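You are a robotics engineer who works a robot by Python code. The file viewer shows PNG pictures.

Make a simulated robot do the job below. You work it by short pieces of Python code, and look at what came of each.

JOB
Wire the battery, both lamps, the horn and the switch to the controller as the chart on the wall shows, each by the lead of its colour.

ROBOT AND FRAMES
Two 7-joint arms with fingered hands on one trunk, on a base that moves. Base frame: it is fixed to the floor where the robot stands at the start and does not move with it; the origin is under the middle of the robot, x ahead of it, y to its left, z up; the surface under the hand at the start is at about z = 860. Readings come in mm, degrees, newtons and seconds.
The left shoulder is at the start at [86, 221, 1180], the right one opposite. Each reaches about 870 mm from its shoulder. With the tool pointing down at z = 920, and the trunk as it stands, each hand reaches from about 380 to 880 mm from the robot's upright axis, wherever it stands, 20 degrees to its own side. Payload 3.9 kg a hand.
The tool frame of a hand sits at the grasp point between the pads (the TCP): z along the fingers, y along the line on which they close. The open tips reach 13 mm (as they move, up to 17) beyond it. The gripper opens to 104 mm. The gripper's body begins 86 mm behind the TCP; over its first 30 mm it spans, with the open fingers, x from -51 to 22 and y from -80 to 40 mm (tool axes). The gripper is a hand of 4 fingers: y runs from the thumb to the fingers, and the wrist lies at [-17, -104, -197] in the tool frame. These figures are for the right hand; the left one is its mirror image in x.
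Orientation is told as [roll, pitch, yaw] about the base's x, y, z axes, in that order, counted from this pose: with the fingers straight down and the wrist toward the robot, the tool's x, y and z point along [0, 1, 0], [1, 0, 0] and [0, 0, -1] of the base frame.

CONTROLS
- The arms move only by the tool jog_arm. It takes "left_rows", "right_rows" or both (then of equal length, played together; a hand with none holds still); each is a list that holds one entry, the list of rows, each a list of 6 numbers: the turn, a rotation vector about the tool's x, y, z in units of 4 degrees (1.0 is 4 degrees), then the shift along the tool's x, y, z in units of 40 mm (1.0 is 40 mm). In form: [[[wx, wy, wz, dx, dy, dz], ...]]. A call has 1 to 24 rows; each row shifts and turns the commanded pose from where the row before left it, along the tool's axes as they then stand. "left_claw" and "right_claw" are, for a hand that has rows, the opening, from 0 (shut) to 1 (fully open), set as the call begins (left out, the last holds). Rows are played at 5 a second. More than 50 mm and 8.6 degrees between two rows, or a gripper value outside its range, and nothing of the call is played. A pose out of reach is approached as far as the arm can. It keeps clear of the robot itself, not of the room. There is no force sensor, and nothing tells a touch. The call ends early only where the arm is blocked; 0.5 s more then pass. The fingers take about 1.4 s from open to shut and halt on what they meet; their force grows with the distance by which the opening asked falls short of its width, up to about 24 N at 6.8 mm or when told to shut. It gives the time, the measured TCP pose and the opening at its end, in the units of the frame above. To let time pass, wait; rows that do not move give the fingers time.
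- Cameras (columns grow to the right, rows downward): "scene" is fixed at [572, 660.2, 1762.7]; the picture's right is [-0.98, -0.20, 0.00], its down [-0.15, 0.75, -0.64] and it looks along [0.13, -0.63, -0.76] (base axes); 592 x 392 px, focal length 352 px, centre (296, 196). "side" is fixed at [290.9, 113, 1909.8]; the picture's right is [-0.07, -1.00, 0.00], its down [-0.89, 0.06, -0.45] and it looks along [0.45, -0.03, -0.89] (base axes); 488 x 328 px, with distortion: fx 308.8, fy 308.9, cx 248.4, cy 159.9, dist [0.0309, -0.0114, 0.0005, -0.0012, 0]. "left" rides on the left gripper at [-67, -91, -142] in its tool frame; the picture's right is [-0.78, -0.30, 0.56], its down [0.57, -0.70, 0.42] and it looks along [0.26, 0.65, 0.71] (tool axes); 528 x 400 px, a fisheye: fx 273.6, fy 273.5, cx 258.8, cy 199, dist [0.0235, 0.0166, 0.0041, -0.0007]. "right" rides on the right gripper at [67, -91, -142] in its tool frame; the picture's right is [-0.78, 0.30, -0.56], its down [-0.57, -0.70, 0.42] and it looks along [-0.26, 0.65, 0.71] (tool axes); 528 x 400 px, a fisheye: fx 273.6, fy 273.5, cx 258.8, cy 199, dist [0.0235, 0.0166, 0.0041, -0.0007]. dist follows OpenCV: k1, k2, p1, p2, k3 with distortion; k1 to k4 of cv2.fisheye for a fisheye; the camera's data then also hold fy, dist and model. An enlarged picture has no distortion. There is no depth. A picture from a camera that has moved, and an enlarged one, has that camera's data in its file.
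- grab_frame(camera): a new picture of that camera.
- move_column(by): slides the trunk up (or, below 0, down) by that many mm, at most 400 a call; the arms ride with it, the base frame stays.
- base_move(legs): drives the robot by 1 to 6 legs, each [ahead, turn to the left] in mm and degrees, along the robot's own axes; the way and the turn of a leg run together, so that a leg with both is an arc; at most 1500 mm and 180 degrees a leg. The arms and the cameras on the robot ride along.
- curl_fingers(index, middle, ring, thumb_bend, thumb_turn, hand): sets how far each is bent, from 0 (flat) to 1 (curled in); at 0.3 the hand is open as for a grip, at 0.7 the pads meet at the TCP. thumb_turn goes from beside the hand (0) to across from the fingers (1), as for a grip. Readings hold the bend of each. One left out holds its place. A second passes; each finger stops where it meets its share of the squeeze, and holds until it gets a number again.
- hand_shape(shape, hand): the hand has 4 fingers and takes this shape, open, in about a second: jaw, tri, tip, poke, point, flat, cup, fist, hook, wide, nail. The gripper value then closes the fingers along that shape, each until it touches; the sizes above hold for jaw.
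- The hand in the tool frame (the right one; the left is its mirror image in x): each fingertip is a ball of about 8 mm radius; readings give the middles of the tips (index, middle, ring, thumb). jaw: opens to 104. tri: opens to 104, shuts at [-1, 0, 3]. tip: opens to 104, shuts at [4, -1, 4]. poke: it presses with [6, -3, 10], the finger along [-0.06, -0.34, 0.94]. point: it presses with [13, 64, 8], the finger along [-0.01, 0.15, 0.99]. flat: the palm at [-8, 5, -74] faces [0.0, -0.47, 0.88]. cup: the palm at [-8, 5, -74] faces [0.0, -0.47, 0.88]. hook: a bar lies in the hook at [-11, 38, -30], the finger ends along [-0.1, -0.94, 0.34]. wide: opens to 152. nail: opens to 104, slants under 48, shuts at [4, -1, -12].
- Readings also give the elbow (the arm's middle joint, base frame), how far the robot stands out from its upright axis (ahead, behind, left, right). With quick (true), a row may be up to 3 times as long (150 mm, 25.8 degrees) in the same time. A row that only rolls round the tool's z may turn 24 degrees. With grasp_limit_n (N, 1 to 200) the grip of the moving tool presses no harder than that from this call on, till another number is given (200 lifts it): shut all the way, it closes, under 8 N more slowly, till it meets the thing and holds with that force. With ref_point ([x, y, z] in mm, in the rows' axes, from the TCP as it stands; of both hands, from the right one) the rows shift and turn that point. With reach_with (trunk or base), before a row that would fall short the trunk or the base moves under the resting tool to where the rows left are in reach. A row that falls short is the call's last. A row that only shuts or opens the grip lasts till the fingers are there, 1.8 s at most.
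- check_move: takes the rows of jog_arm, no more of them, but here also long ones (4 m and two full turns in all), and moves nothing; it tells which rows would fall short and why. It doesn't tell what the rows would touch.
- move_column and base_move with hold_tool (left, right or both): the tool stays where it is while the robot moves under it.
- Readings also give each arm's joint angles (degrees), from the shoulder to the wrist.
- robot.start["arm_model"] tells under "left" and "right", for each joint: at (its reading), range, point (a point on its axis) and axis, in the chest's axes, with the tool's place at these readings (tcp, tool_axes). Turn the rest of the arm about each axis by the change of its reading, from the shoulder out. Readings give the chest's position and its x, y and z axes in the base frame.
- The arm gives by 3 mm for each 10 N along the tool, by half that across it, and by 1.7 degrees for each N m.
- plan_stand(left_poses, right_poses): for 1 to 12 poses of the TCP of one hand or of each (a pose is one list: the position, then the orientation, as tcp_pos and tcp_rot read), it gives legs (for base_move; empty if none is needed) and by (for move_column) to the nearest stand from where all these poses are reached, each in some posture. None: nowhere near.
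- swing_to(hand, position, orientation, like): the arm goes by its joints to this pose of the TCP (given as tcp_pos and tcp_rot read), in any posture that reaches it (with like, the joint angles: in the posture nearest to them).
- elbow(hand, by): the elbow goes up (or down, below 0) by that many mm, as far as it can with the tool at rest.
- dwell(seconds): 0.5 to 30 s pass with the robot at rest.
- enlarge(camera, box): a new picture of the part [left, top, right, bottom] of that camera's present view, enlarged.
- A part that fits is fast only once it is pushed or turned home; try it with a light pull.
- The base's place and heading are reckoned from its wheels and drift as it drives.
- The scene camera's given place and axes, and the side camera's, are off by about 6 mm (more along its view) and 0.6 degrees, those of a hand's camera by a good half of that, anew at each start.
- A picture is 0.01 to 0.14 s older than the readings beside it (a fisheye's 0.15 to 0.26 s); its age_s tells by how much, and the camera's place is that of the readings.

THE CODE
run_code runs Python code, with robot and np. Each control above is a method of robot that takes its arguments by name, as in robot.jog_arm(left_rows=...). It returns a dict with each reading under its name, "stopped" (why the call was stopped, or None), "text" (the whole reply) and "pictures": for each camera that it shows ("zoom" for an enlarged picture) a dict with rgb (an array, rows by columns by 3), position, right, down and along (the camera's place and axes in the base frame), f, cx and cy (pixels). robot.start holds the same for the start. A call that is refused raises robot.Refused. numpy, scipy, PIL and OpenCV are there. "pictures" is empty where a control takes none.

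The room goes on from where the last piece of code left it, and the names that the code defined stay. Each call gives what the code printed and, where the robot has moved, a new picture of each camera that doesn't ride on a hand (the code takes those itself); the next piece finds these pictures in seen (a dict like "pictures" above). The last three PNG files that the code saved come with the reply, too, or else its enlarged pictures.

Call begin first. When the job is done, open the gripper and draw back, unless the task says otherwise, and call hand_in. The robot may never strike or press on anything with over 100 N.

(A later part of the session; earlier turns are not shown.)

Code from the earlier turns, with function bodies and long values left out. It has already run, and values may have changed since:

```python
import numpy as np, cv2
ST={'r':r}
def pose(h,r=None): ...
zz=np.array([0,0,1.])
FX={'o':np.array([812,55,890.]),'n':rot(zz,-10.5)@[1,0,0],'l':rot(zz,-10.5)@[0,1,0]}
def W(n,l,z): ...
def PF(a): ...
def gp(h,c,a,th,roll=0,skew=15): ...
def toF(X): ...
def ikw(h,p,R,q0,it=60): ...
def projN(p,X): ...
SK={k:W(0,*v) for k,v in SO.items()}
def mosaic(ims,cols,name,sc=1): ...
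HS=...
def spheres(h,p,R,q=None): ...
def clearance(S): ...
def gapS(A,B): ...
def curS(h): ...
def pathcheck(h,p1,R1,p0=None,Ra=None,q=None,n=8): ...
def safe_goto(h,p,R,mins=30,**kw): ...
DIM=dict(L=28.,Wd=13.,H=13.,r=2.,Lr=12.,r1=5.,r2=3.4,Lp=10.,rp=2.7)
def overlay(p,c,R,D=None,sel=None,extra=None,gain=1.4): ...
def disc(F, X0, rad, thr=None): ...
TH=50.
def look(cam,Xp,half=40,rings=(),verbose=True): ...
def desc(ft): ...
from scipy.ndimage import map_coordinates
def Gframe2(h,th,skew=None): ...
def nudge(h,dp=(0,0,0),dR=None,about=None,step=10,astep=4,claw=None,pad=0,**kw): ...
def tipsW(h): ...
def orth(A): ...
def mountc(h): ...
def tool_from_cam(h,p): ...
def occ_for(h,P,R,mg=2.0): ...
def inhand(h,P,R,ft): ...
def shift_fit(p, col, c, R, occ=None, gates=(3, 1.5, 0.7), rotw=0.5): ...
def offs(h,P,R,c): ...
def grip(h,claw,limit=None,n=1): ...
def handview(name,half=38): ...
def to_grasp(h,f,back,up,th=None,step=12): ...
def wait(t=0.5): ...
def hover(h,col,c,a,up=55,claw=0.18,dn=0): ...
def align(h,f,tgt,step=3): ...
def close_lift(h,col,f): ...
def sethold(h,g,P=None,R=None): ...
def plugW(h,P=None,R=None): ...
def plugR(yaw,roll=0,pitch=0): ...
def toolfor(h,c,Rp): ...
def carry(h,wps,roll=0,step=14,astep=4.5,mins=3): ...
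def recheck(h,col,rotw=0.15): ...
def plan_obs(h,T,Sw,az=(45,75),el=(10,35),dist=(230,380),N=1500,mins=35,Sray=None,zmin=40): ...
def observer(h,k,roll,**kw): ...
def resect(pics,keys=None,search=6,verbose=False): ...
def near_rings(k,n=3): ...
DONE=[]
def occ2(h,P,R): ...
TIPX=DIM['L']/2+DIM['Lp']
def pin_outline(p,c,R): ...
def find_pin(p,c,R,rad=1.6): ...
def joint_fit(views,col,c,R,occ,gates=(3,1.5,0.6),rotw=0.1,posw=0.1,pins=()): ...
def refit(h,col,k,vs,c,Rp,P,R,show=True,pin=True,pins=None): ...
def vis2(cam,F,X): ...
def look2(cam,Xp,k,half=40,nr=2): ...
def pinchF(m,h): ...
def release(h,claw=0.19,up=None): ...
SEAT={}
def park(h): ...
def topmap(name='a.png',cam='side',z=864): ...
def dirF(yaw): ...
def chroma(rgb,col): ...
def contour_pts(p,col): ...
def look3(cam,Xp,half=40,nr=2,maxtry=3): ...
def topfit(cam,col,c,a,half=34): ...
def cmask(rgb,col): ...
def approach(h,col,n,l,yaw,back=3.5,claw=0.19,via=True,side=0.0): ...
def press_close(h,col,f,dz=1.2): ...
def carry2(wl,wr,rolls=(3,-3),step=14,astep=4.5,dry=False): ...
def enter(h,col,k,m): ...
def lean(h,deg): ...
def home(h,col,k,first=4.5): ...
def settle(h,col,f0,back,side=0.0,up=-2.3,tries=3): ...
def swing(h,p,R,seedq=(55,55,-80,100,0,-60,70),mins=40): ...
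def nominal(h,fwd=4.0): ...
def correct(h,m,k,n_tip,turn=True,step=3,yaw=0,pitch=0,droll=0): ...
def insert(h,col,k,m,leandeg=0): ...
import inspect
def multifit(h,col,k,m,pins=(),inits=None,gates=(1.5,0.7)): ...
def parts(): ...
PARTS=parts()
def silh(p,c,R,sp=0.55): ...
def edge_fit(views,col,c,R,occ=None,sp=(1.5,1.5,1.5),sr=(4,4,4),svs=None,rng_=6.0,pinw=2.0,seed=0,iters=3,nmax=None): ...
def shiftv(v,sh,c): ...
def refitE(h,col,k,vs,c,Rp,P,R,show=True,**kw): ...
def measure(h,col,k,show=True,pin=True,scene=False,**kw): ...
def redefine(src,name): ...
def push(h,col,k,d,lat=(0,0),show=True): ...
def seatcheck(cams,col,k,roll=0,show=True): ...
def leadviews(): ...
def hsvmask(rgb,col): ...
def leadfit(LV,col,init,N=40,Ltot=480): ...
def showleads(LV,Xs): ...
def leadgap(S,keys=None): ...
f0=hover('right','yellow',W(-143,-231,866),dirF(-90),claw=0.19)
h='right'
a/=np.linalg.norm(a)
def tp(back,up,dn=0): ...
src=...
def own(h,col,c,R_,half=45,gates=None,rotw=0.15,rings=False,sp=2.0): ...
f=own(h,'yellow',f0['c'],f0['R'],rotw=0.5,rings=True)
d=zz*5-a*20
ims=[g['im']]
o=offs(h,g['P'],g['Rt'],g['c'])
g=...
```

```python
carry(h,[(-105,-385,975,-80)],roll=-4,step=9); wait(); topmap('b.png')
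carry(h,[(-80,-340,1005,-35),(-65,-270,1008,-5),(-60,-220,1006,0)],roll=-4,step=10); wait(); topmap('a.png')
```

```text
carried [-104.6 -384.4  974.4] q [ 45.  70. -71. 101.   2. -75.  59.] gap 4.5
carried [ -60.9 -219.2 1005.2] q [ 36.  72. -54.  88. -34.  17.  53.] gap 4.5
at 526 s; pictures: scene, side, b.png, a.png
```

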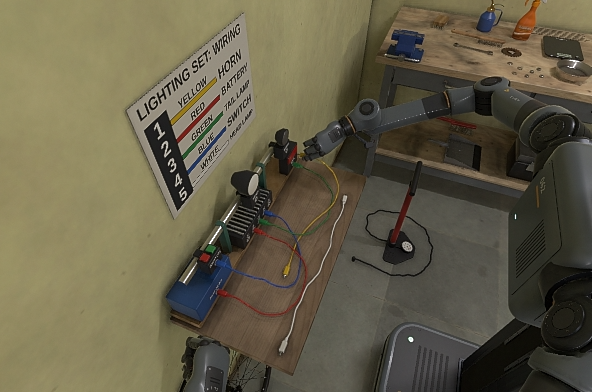

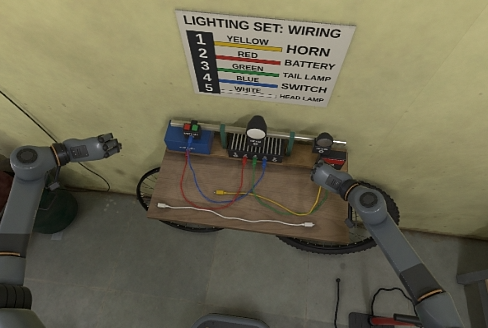

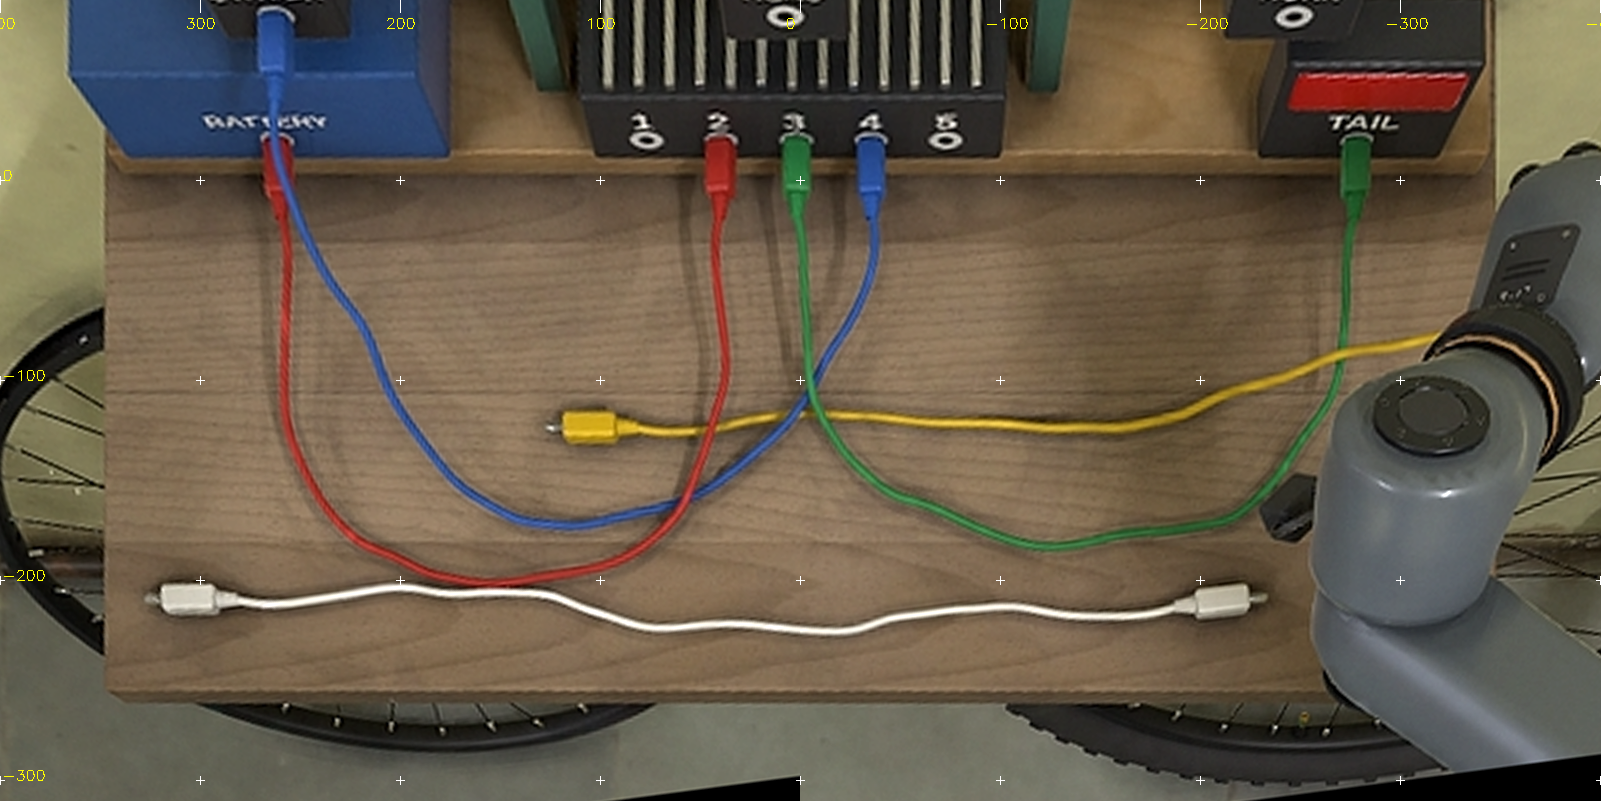

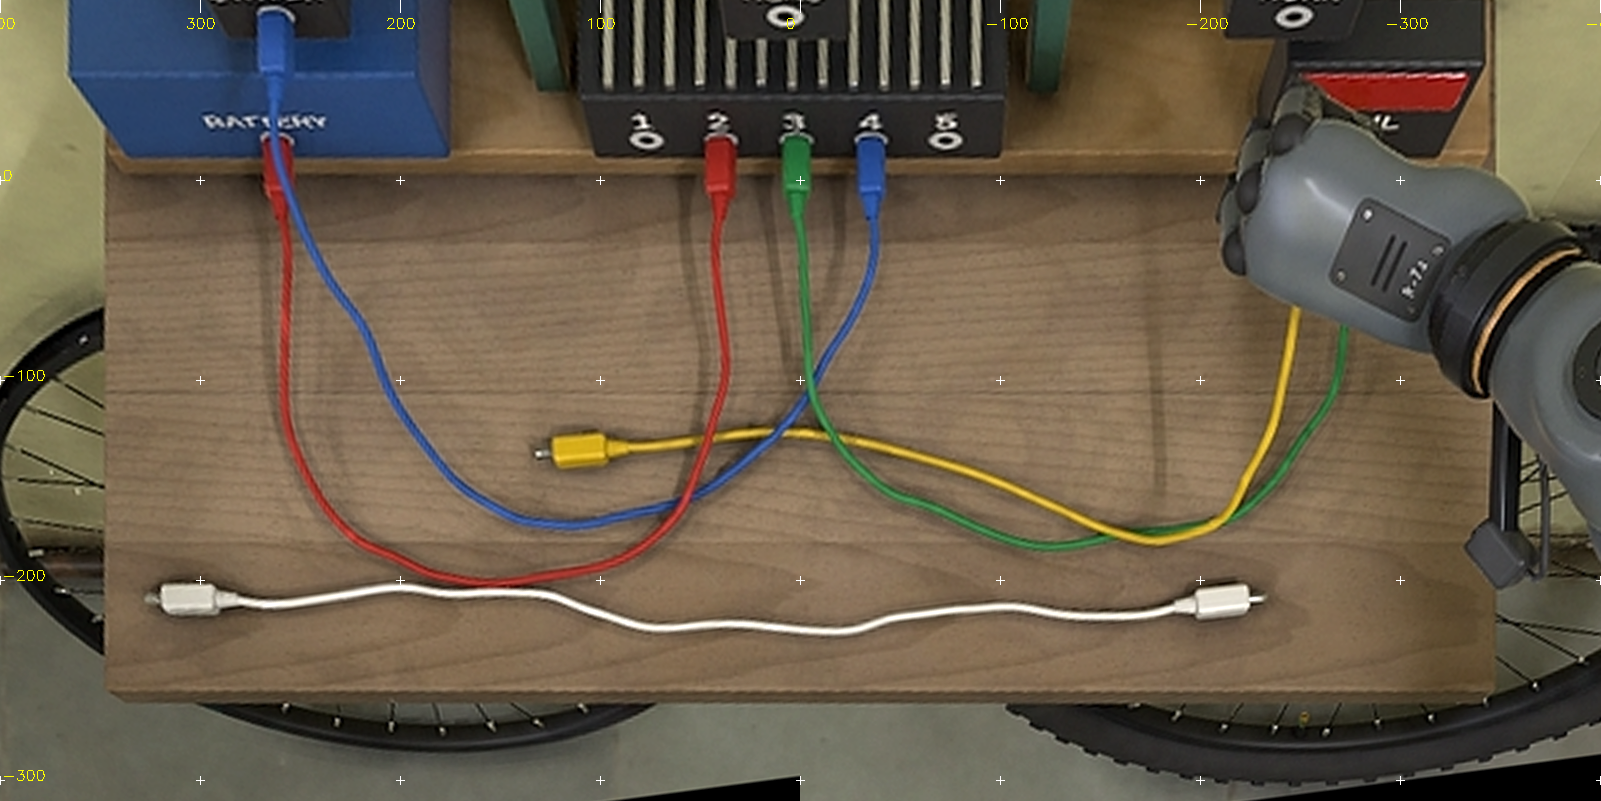

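```python
ob=observer('right','horn',-4)
print(toF(ob[0]).round(), leadgap(spheres('left',*ob)))
print(pathcheck('left',*ob))
p0,R0=pose('left'); print(toF(p0).round())
```

```text
obs left [  -8. -151. 1165.] [  39.  -43. -112.] az,el,D 60 32 282 {'table': 207, 'dev': 30, 'wall': 77, 'arm': 92, 'err': 0, 'marg': 30} [ 69.   7. -37.  34. -48.  43.  65.]
[  -8. -151. 1165.] {'red': 242, 'green': 239, 'blue': 206}
({'table': 202, 'dev': 29, 'wall': 77, 'arm': 92, 'err': 0, 'marg': 31}, array([ 68.7 ,   7.51, -37.04,  33.68, -47.4 ,  42.47,  65.  ]))
[ -91.  442. 1064.]
at 526 s; pictures: none, as the robot has not moved
```

```python
ob=observer('right','horn',-4,mins=45,az=(50,72),el=(8,30))
print(pathcheck('left',*ob), leadgap(spheres('left',*ob)))
nudge('left',zz*60-FX['n']*20,step=25)
safe_goto('left',*ob,mins=35); wait()
m=measure('right','yellow','horn')
```

```text
obs left [ -61. -123. 1117.] [ 18. -40. -95.] az,el,D 53 26 322 {'table': 197, 'dev': 51, 'wall': 118, 'arm': 48, 'err': 0, 'marg': 43} [ 60.  20. -45.  56. -57.  36.  95.]
({'table': 197, 'dev': 51, 'wall': 118, 'arm': 48, 'err': 0, 'marg': 43}, array([ 59.91,  20.22, -45.68,  55.9 , -57.21,  35.95,  95.35])) {'red': 229, 'green': 212, 'blue': 191}
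left err [ 0.4  0.4 -0.5] 0.46 q [ 60.  20. -46.  56. -56.  35.  95.] elbow [ 471.  412. 1148.]
c [ -60.5 -220.3 1004.5] yaw 2.2 pitch -0.5 roll -3.5 rms 0.79 n [55, 60] 
    in hand (fwd,left,up) [ 5.2 -1.  -2.4] yaw 3.8 pitch 1.0 roll -2.9 
    TIP-socket (n,l,z) [-37.89   0.62  -0.65] rings [['5', 'head'], ['horn']] shifts [[-0.2, -0.1], [-0.2, -0.1]]
at 532 s; pictures: scene, side, a.png
```

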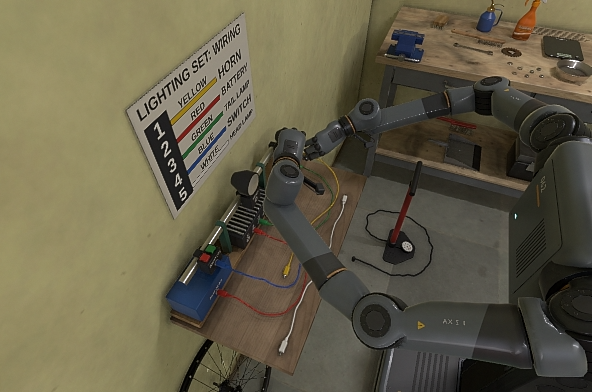

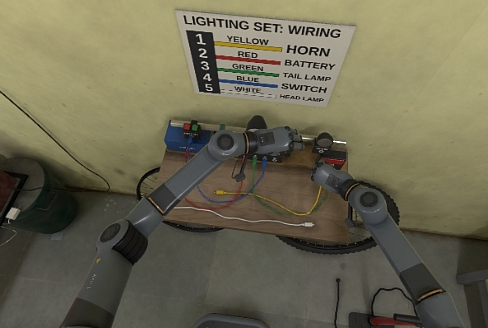

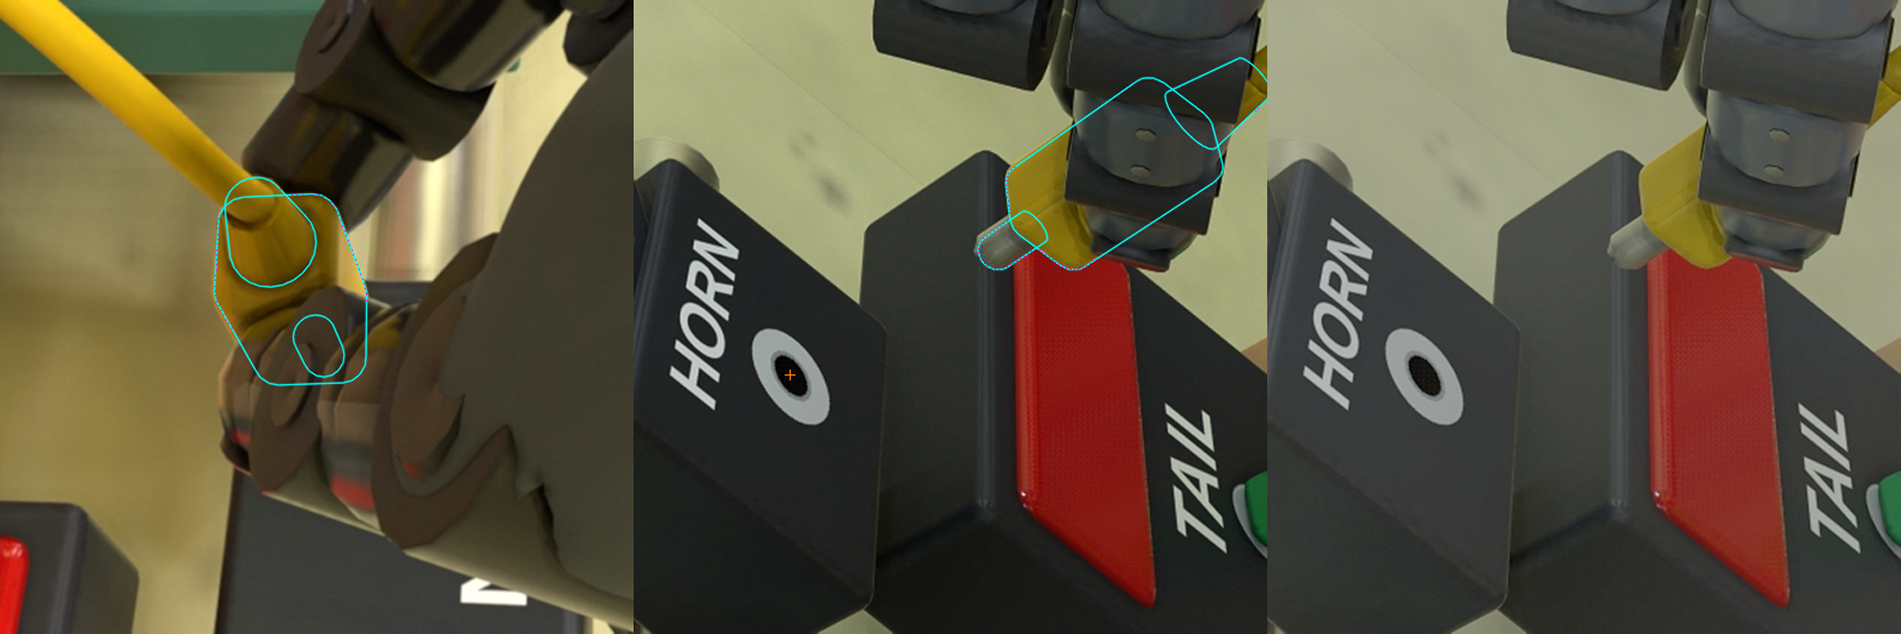

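```python
sethold('right',m); q=np.array(ST['r']['right_joint angles'])
for pt in (0,2):
    p,R=toolfor('right',W(-13.4,-220,1005),plugR(0,-4,pt)); q2,e,mg,_=ikw('right',p,R,q); S=spheres('right',p,R,q2)
    F=np.array([np.r_[toF(s[:3]),s[3]] for s in S]); k=(F[:,0]+F[:,3]>-10)
    print(pt,clearance(S),gapS(S,curS('left')),q2.round()); print(F[k].round(1))
correct('right',m,'horn',-18,pitch=1.5); wait(); m=measure('right','yellow','horn',show=False)
correct('right',m,'horn',-7,step=2,pitch=1.5); wait(); m=measure('right','yellow','horn')
```

```text
0 {'table': np.float64(138.69029407927837), 'dev': np.float64(5.782632051722867), 'wall': np.float64(93.78263205172287)} 42.158147094173046 [ 43.  65. -58.  77. -34.  18.  54.]
[[ -16.8 -197.2 1007.9    8. ]]
2 {'table': np.float64(138.44162077104158), 'dev': np.float64(5.881243005537936), 'wall': np.float64(93.88124300553794)} 41.897550080261944 [ 41.  64. -55.  78. -34.  17.  51.]
[[ -16.9 -197.2 1007.8    8. ]]
c [ -40.4 -219.5 1004.2] yaw 1.0 pitch 1.6 roll -3.3 rms 0.83 n [55, 58] 
    in hand (fwd,left,up) [ 5.3 -0.8 -2.3] yaw 4.6 pitch 1.3 roll -3.1 
    TIP-socket (n,l,z) [-17.76   1.    -0.04] rings [['5', 'head'], ['horn']] shifts [[-0.1, -0.1], [-0.1, -0.1]]
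c [ -29.4 -220.3 1003.9] yaw 1.5 pitch 2.6 roll -4.1 rms 0.71 n [58, 60] 
    in hand (fwd,left,up) [ 5.7 -0.5 -2.4] yaw 6.2 pitch 2.3 roll -3.9 
    TIP-socket (n,l,z) [-6.77  0.4   0.04] rings [['5', 'head'], ['horn']] shifts [[-0.2, -0.1], [-0.2, -0.1]]
at 537 s; pictures: scene, side, a.png
```

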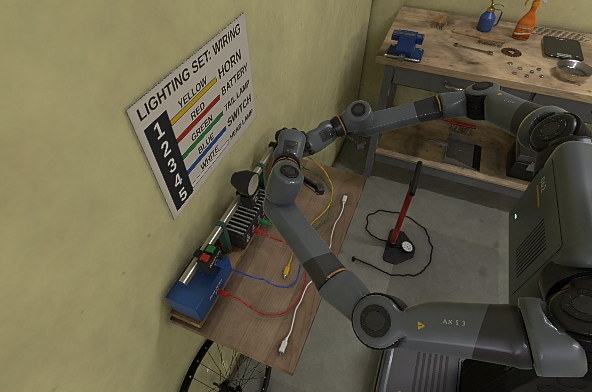

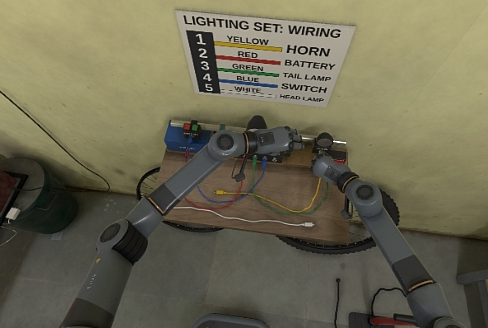

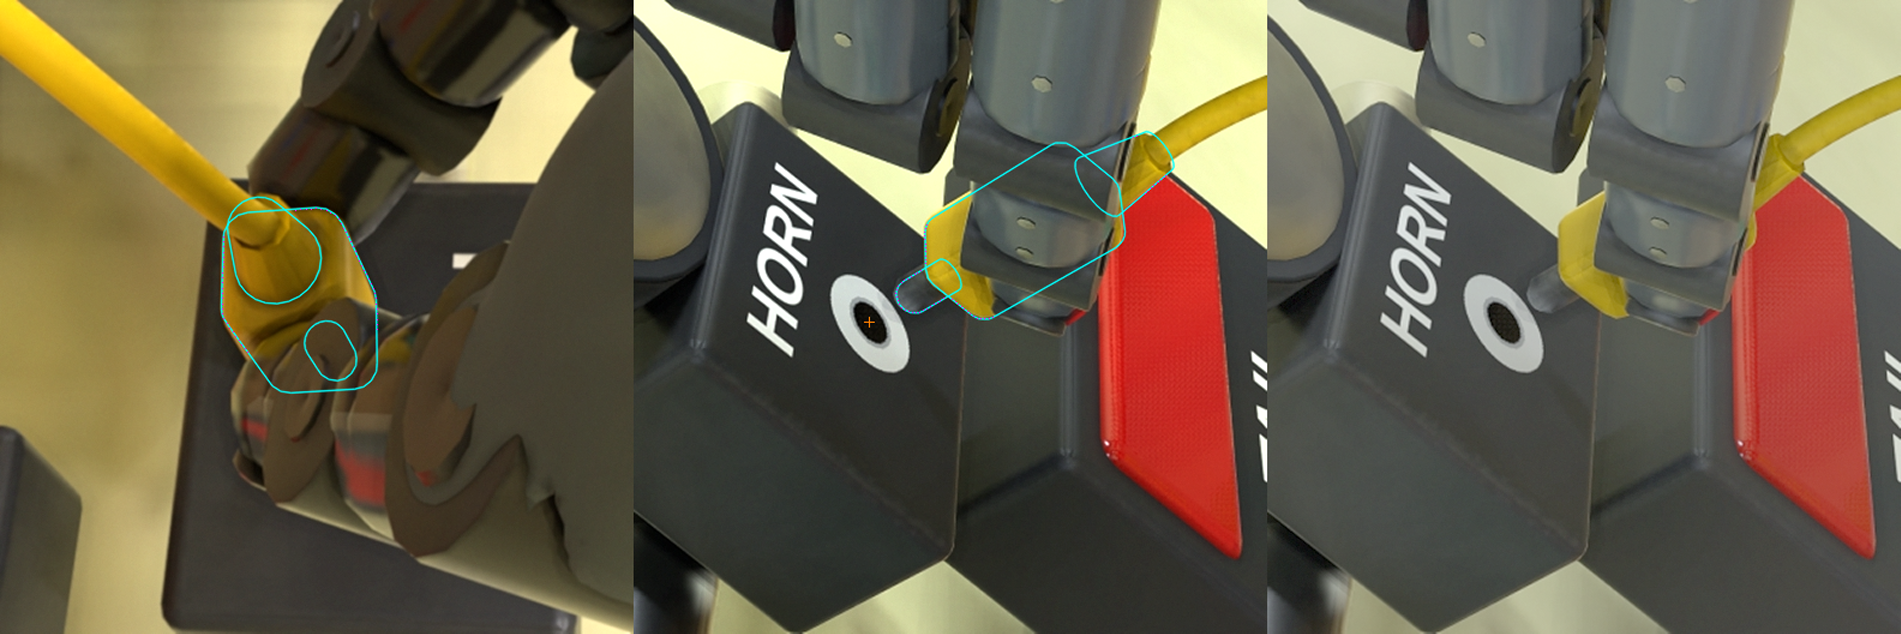

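```python
correct('right',m,'horn',-5,step=2,pitch=1.5,yaw=0); wait(); m=measure('right','yellow','horn',show=False)
m=insert('right','yellow','horn',m,leandeg=0)
```

```text
c [ -27.1 -220.7 1003.8] yaw -0.6 pitch 3.1 roll -4.9 rms 0.72 n [51, 60] 
    in hand (fwd,left,up) [ 6.3 -1.1 -2.3] yaw 5.8 pitch 3.7 roll -4.9 
    TIP-socket (n,l,z) [-4.49 -0.9   0.15] rings [['5', 'head'], ['horn']] shifts [[-0.1, -0.0], [-0.1, -0.1]]
c [ -21.1 -219.3 1005. ] yaw -2.2 pitch -0.0 roll -4.0 rms 0.73 n [56, 36] 
    in hand (fwd,left,up) [ 5.  -0.9 -1.7] yaw 4.2 pitch 0.7 roll -3.9 
    TIP-socket (n,l,z) [ 1.51 -0.14  0.14] rings [['5', 'head'], []] shifts [[-0.0, -0.0], [-2.0, -0.6]]
pinch [ -25.99 -217.82 1006.76]
c [ -18.4 -218.9 1005.3] yaw -3.1 pitch -0.8 roll -3.3 rms 0.77 n [57, 30] 
    in hand (fwd,left,up) [ 4.6 -0.8 -1.9] yaw 3.3 pitch 0.0 roll -3.2 
    TIP-socket (n,l,z) [ 4.22 -0.06  0.03] rings [['5', 'head'], []] shifts [[-0.0, -0.0], [-1.4, -0.2]]
6 pinch [ -22.84 -217.56 1007.24] [7.0, 9.5, 3.4] [-1.8, -11.6, 1.8]
c [ -14.6 -218.9 1005. ] yaw -3.0 pitch -0.6 roll -2.5 rms 0.73 n [57, 34] 
    in hand (fwd,left,up) [ 3.6 -1.4 -2. ] yaw 3.4 pitch 0.2 roll -2.4 
    TIP-socket (n,l,z) [ 7.98  0.01 -0.16] rings [['5', 'head'], []] shifts [[-0.1, -0.0], [-1.9, 0.0]]
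4.5 pinch [ -17.99 -217.08 1007.04] [6.9, 8.1, 4.6] [-0.6, -12.4, 2.0]
c [ -13.7 -219.2 1004.6] yaw -2.1 pitch 0.5 roll -2.6 rms 0.73 n [62, 36] 
    in hand (fwd,left,up) [ 3.5 -1.5 -2.2] yaw 4.2 pitch 1.4 roll -2.5 
    TIP-socket (n,l,z) [ 8.92  0.05 -0.09] rings [['5', 'head'], []] shifts [[-0.0, -0.0], [-1.6, 0.1]]
2.5 pinch [ -16.97 -217.31 1006.86] [6.9, 8.1, 4.6] [-1.2, -14.3, 2.9]
c [ -13.4 -219.2 1004. ] yaw -2.1 pitch 2.3 roll -0.7 rms 0.73 n [54, 29] 
    in hand (fwd,left,up) [ 6.4 -0.3 -2.1] yaw 4.4 pitch 2.9 roll -0.7 
    TIP-socket (n,l,z) [9.22 0.06 0.02] rings [['5', 'head'], []] shifts [[-0.0, -0.0], [-1.3, 0.6]]
-10 pinch [ -19.69 -218.17 1006.14] [6.9, 9.4, 5.8] [-1.1, -12.4, 2.8]
c [ -13.6 -219.6 1004.1] yaw -0.9 pitch 2.3 roll -2.1 rms 0.86 n [32, 30] 
    in hand (fwd,left,up) [ 4.3 -1.4 -1.9] yaw 5.4 pitch 3.1 roll -2.0 
    TIP-socket (n,l,z) [9.05 0.15 0.12] rings [['5', 'head'], []] shifts [[0.0, -0.0], [0.2, 0.3]]
8 pinch [ -17.65 -217.73 1006.11] [6.8, 9.8, 4.1] [0.0, -12.9, 2.5]
at 550 s; pictures: scene, side, a.png
```

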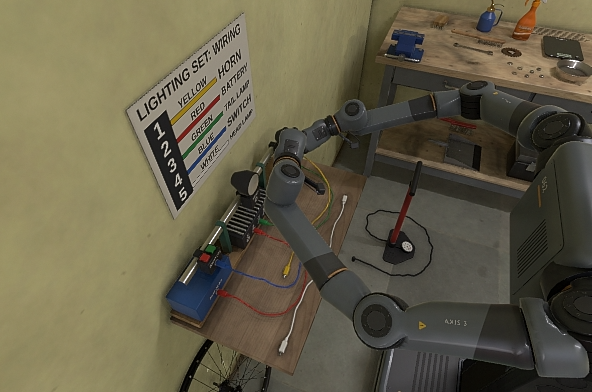

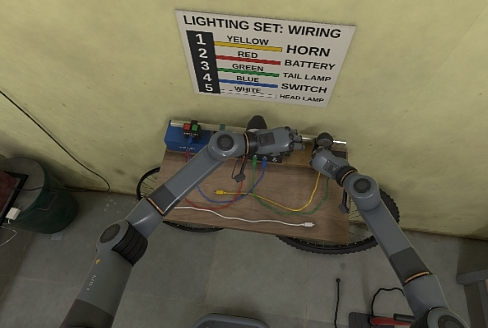

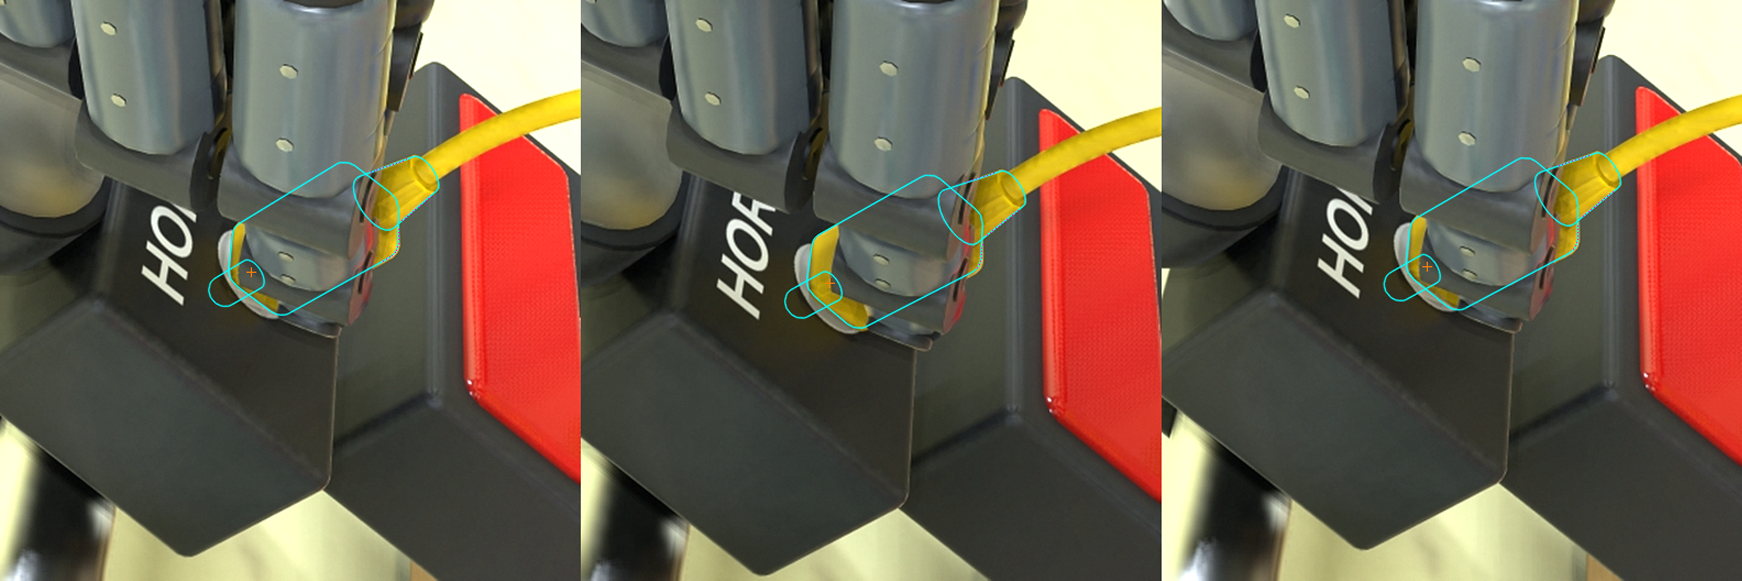

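```python
nudge('right',-FX['n']*4.5,step=2); release('right',claw=0.19); DONE.append('horn')
f=seatcheck(['left','right'],'yellow','horn',roll=-2)
```

```text
grip gap 20.1 [7.9, 16.2, 4.2] [-0.3, -19.5, 3.2] [0.62, 0.93, 0.95, 0.62, 1.0]
horn yellow c [ -14.4 -219.6 1004.6] yaw -2.1 pitch 1.3 roll -6.4 rms 0.81 n [135, 102] TIP [ 8.23 -0.34  0.23] [[], ['5', 'head']] [[-1.7, 0.0], [0.0, 0.0]]
at 556 s; pictures: scene, side, a.png
```

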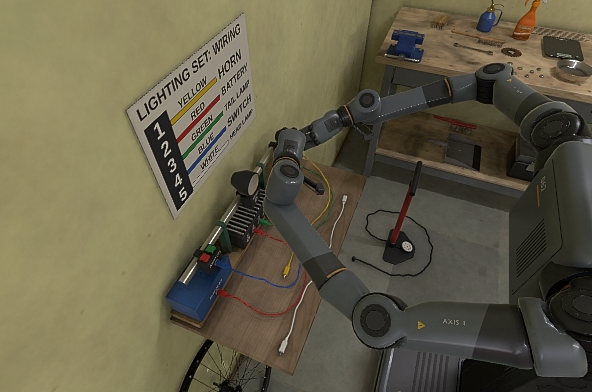

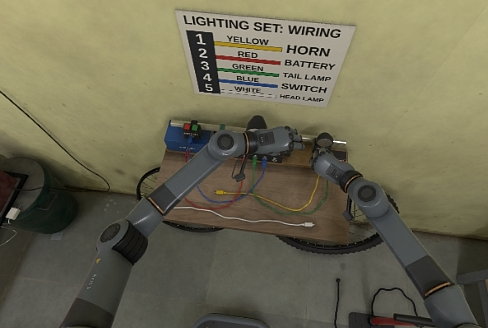

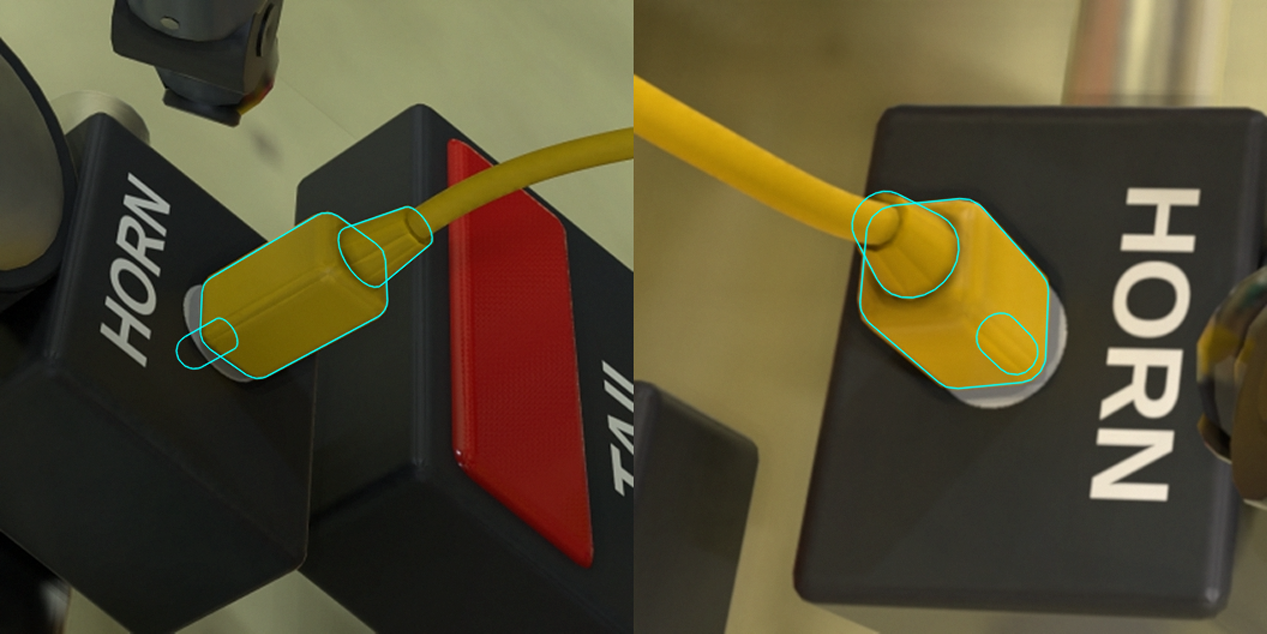

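```python
def arc_anchor(v,k,f,RR=7.5,srch=3.5):
    th=np.linspace(0,2*np.pi,120,endpoint=False); dirs=np.outer(np.cos(th),FX['l'])+np.outer(np.sin(th),zz)
    uv=projN(v,SK[k]+RR*dirs); sc=v['f']/((SK[k]-v['position'])@v['along'])
    tg=np.roll(uv,-1,0)-np.roll(uv,1,0); nr=np.c_[tg[:,1],-tg[:,0]]; nr/=np.linalg.norm(nr,axis=1)[:,None]; nr*=np.sign(((uv-uv.mean(0))*nr).sum(1))[:,None]
    hl=cv2.convexHull(projN(v,f['c']+PARTS[0]@f['R'].T).astype('float32'))
    keep=np.array([cv2.pointPolygonTest(hl,(float(a),float(b)),True)<-0.5*sc for a,b in uv]); uv,nr=uv[keep],nr[keep]
    im=cv2.GaussianBlur(np.log(v['rgb'].astype('float32').min(-1)+15),(0,0),0.9); best=(-1,None)
    D=np.array([(a,b) for a in np.arange(-srch,srch+.01,0.08) for b in np.arange(-srch,srch+.01,0.08)])
    Q=uv[None]+D[:,None]*sc; s=lambda Q:map_coordinates(im,[Q[...,1],Q[...,0]],order=1,mode='nearest')
    g=np.clip(s(Q-nr*1.3)-s(Q+nr*1.3),-0.3,1.0).mean(1)-0.004*(D**2).sum(1); i=g.argmax()
    return D[i],float(g[i]),uv+D[i]*sc
for v,s_ in zip(f['vs'],f['sh']):
    for RR in (7,7.5,8):
        d,g,_=arc_anchor(v,'horn',f,RR); print(RR,d.round(2),round(g,2),'plug shift',s_.round(2))
```

```text
7 [-1.74 -0.22] 0.56 plug shift [-1.71  0.01]
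7.5 [-1.5  -0.54] 0.79 plug shift [-1.71  0.01]
8 [-1.02 -0.54] 0.58 plug shift [-1.71  0.01]
7 [0.5  0.58] 0.51 plug shift [0.02 0.03]
7.5 [0.02 0.26] 0.66 plug shift [0.02 0.03]
8 [-0.38 -0.14] 0.51 plug shift [0.02 0.03]
at 556 s; pictures: none, as the robot has not moved
```

```python
def anchor_view(v,k,f,thr=0.45):
    d,g,_=arc_anchor(v,k,f,7.6)
    if g<thr: return v
    q=shiftv(v,d,f['c']); q['rings']=list(v['rings'])+['arc%.2f'%g]; return q
def seatcheck(cams,col,k,roll=0,show=True,vs=None):
    c=SK[k]-FX['n']*DIM['L']/2; vs=vs or [look2(cam,c,k,36) for cam in cams]
    f=edge_fit(vs,col,c,plugR(0,roll),None,sp=(2.5,0.7,0.7),sr=(12,2,2),nmax=-0.8,tipk=k)
    va=[v if len(v['rings'])>=2 else anchor_view(v,k,f) for v in vs]
    f=edge_fit(va,col,f['c'],f['R'],None,sp=(2.5,0.7,0.7),sr=(5,2,2),nmax=-0.8,tipk=k)
    print(k,col,desc(f),'TIP',(toF(f['c']+TIPX*f['R'][:,0])-toF(SK[k])).round(2),[v['rings'] for v in va],f['sh'].round(1).tolist())
    f['ims']=[overlay(shiftv(v,s_,c),f['c'],f['R']) for v,s_ in zip(va,f['sh'])]; f['vs']=vs
    if show: mosaic(f['ims'],len(vs),'a.png',1.2)
    SEAT[k]=f; return f
f=seatcheck(['left','right'],'yellow','horn',roll=-5,vs=f['vs'],show=False)
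# plan the left pick of the free yellow end
LV=leadviews()
for nm,pz in (('pick',gp('left',W(-136,106,868),dirF(92),TH)),('ins',toolfor('left',W(-13.4,72,902),plugR(0,4)))):
    q,e,mg,_=ikw('left',*pz,(45,40,-70,90,0,-90,60),it=40); print(nm,q.round(),e,mg,leadgap(spheres('left',*pz,q)),clearance(spheres('left',*pz,q)))
print(HS.round())
```

```text
horn yellow c [ -13.8 -219.3 1004.4] yaw -2.2 pitch 1.5 roll -6.6 rms 0.82 n [136, 102] TIP [ 8.86 -0.15  0.1 ] [['arc0.80'], ['5', 'head']] [[-0.0, 0.1], [0.1, 0.1]]
pick [  47.    5.  -71.   55.  -13. -101.   64.] 3.0900846747622414e-13 14.444722242912476 {'red': 2, 'green': 27, 'blue': -2} {'table': np.float64(-1.2159916774184012), 'dev': np.float64(87.09516881370806), 'wall': np.float64(175.09516881370806)}
ins [ 43.  34. -61.  64. -45.  -0.  53.] 2.961248938655484e-13 56.744028788923416 {'red': 11, 'green': 33, 'blue': 26} {'table': np.float64(33.09737879951933), 'dev': np.float64(1.278939010997501), 'wall': np.float64(89.2789390109975)}
[[   9.   20.    4.    8.]
 [  10.   28.   -6.    9.]
 [  11.   35.  -30.   10.]
 [  12.   34.  -52.   10.]
 [  12.   33.  -75.   12.]
 [   0.  -22.    3.    8.]
 [   2.  -32.  -10.    9.]
 [   5.  -40.  -42.   13.]
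 [   5.  -32.  -75.   16.]
 [ -11.   16.  -32.    9.]
 [ -11.   -4.  -32.    9.]
 [ -33.   14.  -36.    9.]
 [ -31.   -8.  -40.    9.]
 [ -11.   35.  -75.   12.]
 [ -36.   33.  -78.   12.]
 [   2.    5.  -95.   22.]
 [ -28.    5.  -95.   22.]
 [   2.  -30. -110.   22.]
 [ -28.  -30. -110.   22.]
 [ -17.  -58. -137.   45.]
 [ -17.  -80. -165.   50.]
 [ -17. -104. -197.   62.]
 [  70.  -99. -151.   22.]
 [  40.  -85. -150.   15.]]
at 556 s; pictures: 1516_zoom.png, 1518_zoom.png, 1519_zoom.png
```

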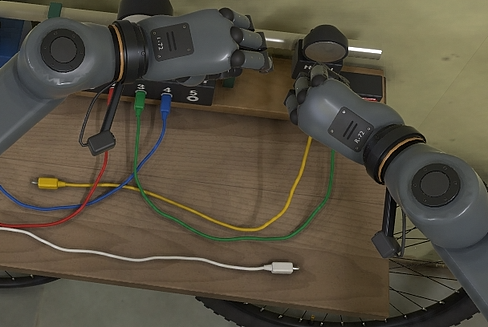

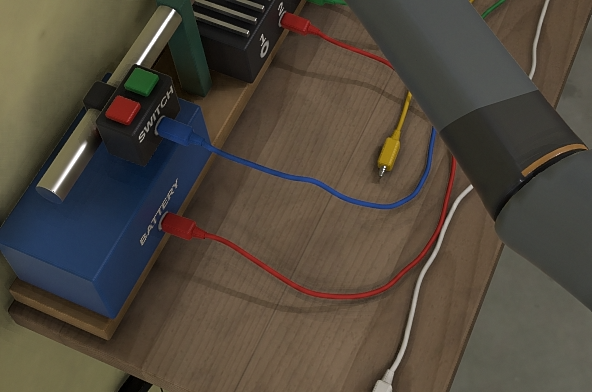

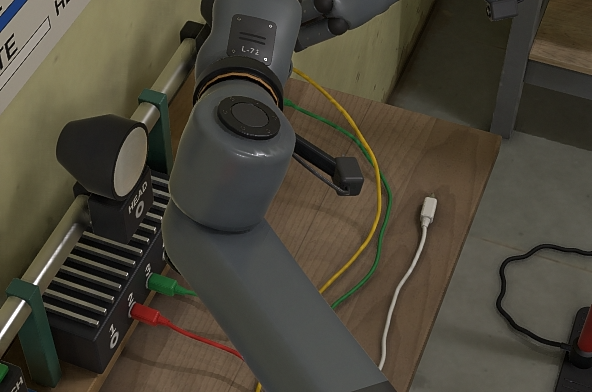

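```python
nudge('right',zz*30-FX['n']*50-FX['l']*20,step=15)
print(pathcheck('right',*gp('right',W(-150,-330,1080),dirF(-20),TH)))
safe_goto('right',*gp('right',W(-150,-330,1080),dirF(-20),TH),mins=20)
pz=gp('left',W(-140,100,1060),dirF(45),TH); print(pathcheck('left',*pz))
swing('left',*pz,seedq=(50,45,-70,100,0,-60,65),mins=35)
wait(); topmap()
```

```text
({'table': 210, 'dev': 93, 'wall': 181, 'arm': 75, 'err': 0, 'marg': 33}, array([ -6.81,  94.77, -14.96, 111.16, -24.19,   1.44,  57.93]))
right err [0.5 1.6 2.4] 0.21 q [ -7.  95. -14. 112. -23.   1.  58.] elbow [  76. -293. 1279.]
({'table': 191, 'dev': 61, 'wall': 130, 'arm': 171, 'err': 165, 'marg': 0}, array([  35.77,   34.56,  -33.51,  119.72, -164.  ,   80.14,  172.  ]))
swing left [ 59.  49. -76. 118.  -1. -81.  43.] 0.0 clear 45
[ 55.  47. -73. 117.  -3. -82.  40.]
at 563 s; pictures: scene, side, a.png
```

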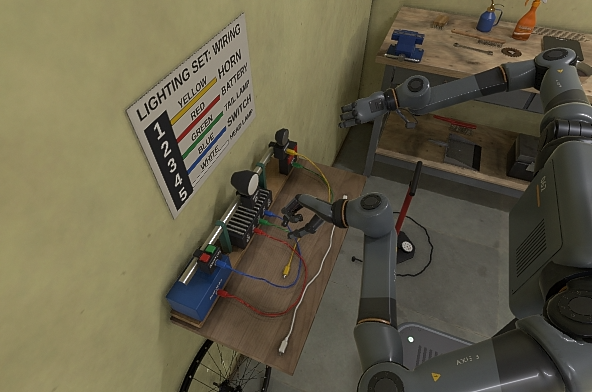

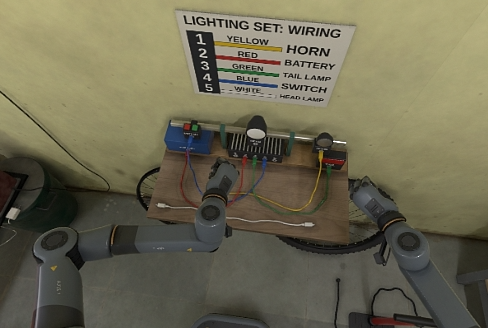

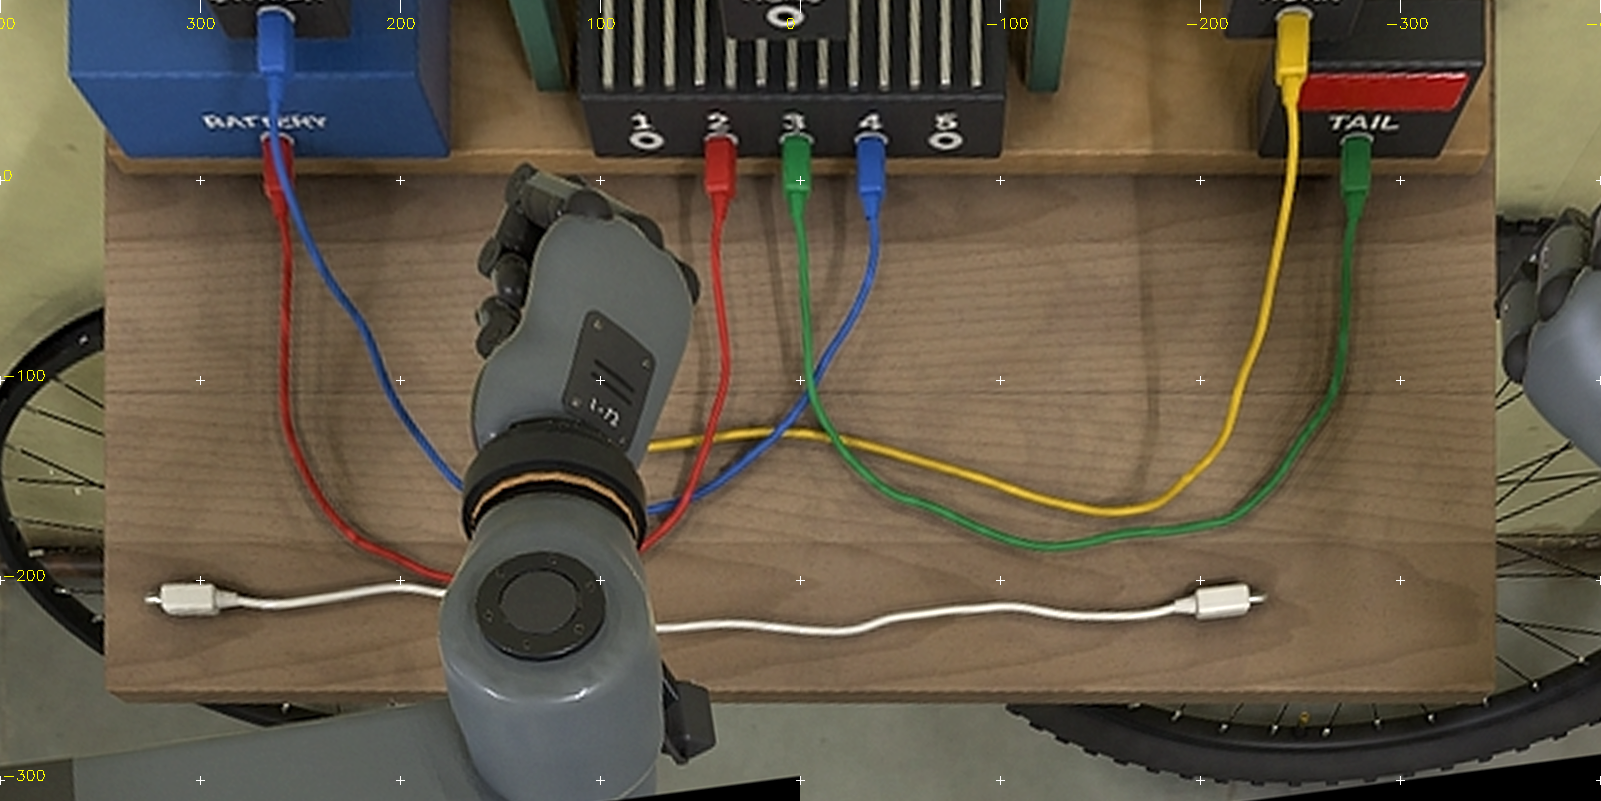

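```python
topfit_old=topfit
def topfit(cam,col,c,a,half=34,sp=3.5):
    z=look3(cam,c,half); best=None
    for seed in (0,1):
        f=edge_fit([z],col,c,PF(a),None,sp=(sp,sp,0.05),sr=(0.3,0.3,5),svs=[0.02],rng_=11,seed=seed)
        if best is None or f['score']>best['score']: best=f
    f=edge_fit([z],col,best['c'],best['R'],None,sp=(1.5,1.5,0.05),sr=(0.3,0.3,3),svs=[0.02])
    print(cam,desc(f),z['rings']); f['z']=z; f['im']=overlay(z,f['c'],f['R'],sel=np.clip(f['sel'][0],0,z['rgb'].shape[0]-1),gain=1.2); return f
h='left'
safe_goto(h,*gp(h,W(-140,100,990),dirF(75),TH),mins=10,verbose=False)
f0=hover(h,'yellow',W(-136,110,866),dirF(92),claw=0.19)
mosaic([f0['z']['full']['rgb'],f0['im']],2,'a.png',1.3)
```

```text
left err [-2.2 -0.1  0.1] 0.4 q [  54.   12.  -77.   68.   -2. -108.   64.] elbow [ 436.  381. 1100.]
left c [-136.1  110.5  866. ] yaw 94.8 pitch 0.9 roll -0.1 rms 0.79 n [117] ['1']
at 566 s; pictures: scene, side, a.png
```

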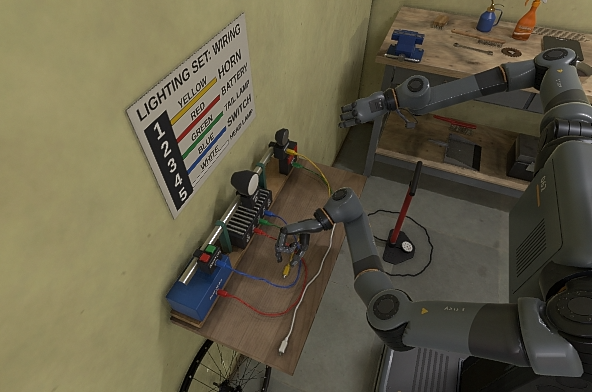

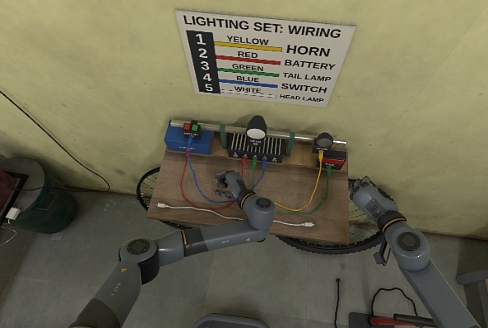

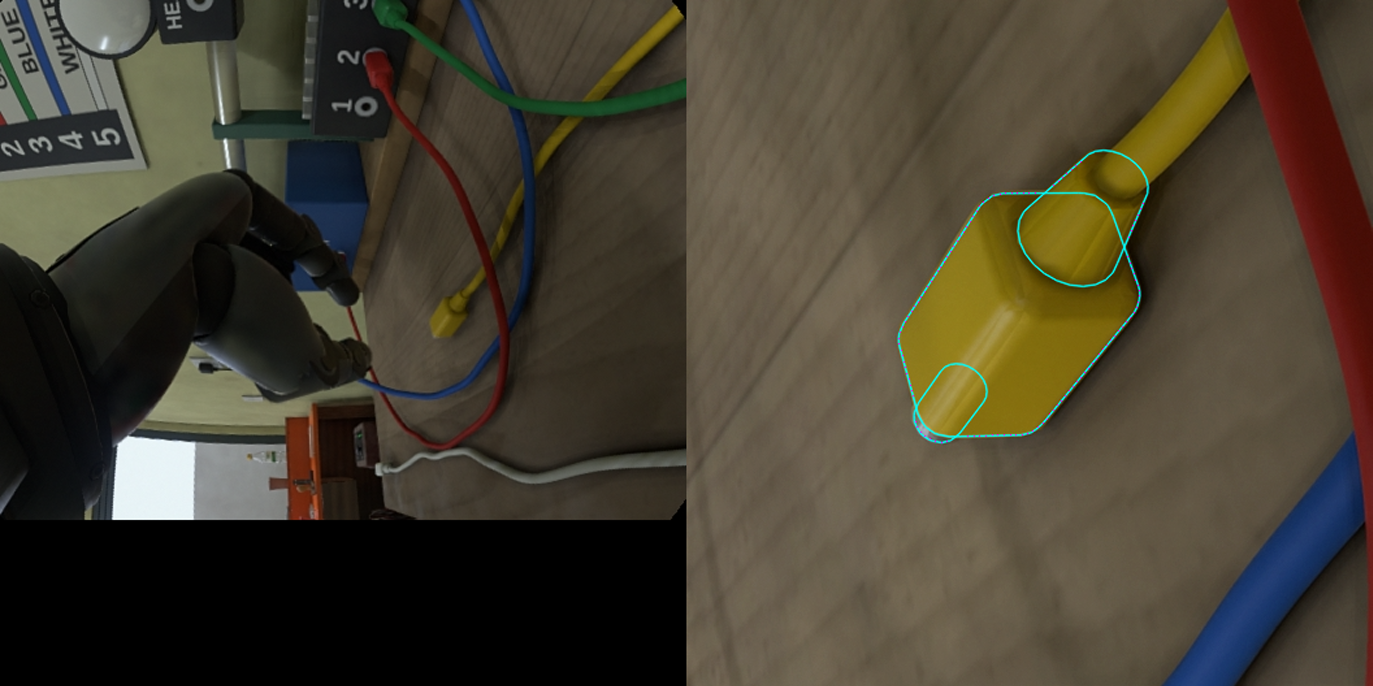

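```python
a=f0['R'][:,0].copy(); a[2]=0; a/=np.linalg.norm(a)
print(pathcheck(h,*gp(h,f0['c']-4.5*a+zz*7.5,a,TH)))
to_grasp(h,f0,4.5,7.5,step=9); wait()
f=own(h,'yellow',f0['c'],f0['R'],rotw=0.5,rings=True); mosaic([f['z']['full']['rgb'],f['im']],2,'a.png',1.3); print(np.round(ST['r'][h+'_joint angles']))
```

```text
({'table': 4, 'dev': 84, 'wall': 172, 'arm': 180, 'err': 0, 'marg': 8}, array([ 44.46,  -0.11, -62.38,  50.29, -21.89, -99.83,  60.31]))
c [-135.5  110.3  866.4] yaw 95.4 pitch 0.8 roll -1.1 rms 0.58 n [80] in hand (fwd,left,up) [ 4.2  0.7 -7.3] yaw 1.0 pitch 0.8 roll -1.0 []
[  53.    6.  -79.   55.   -2. -103.   68.]
at 568 s; pictures: scene, side, a.png
```

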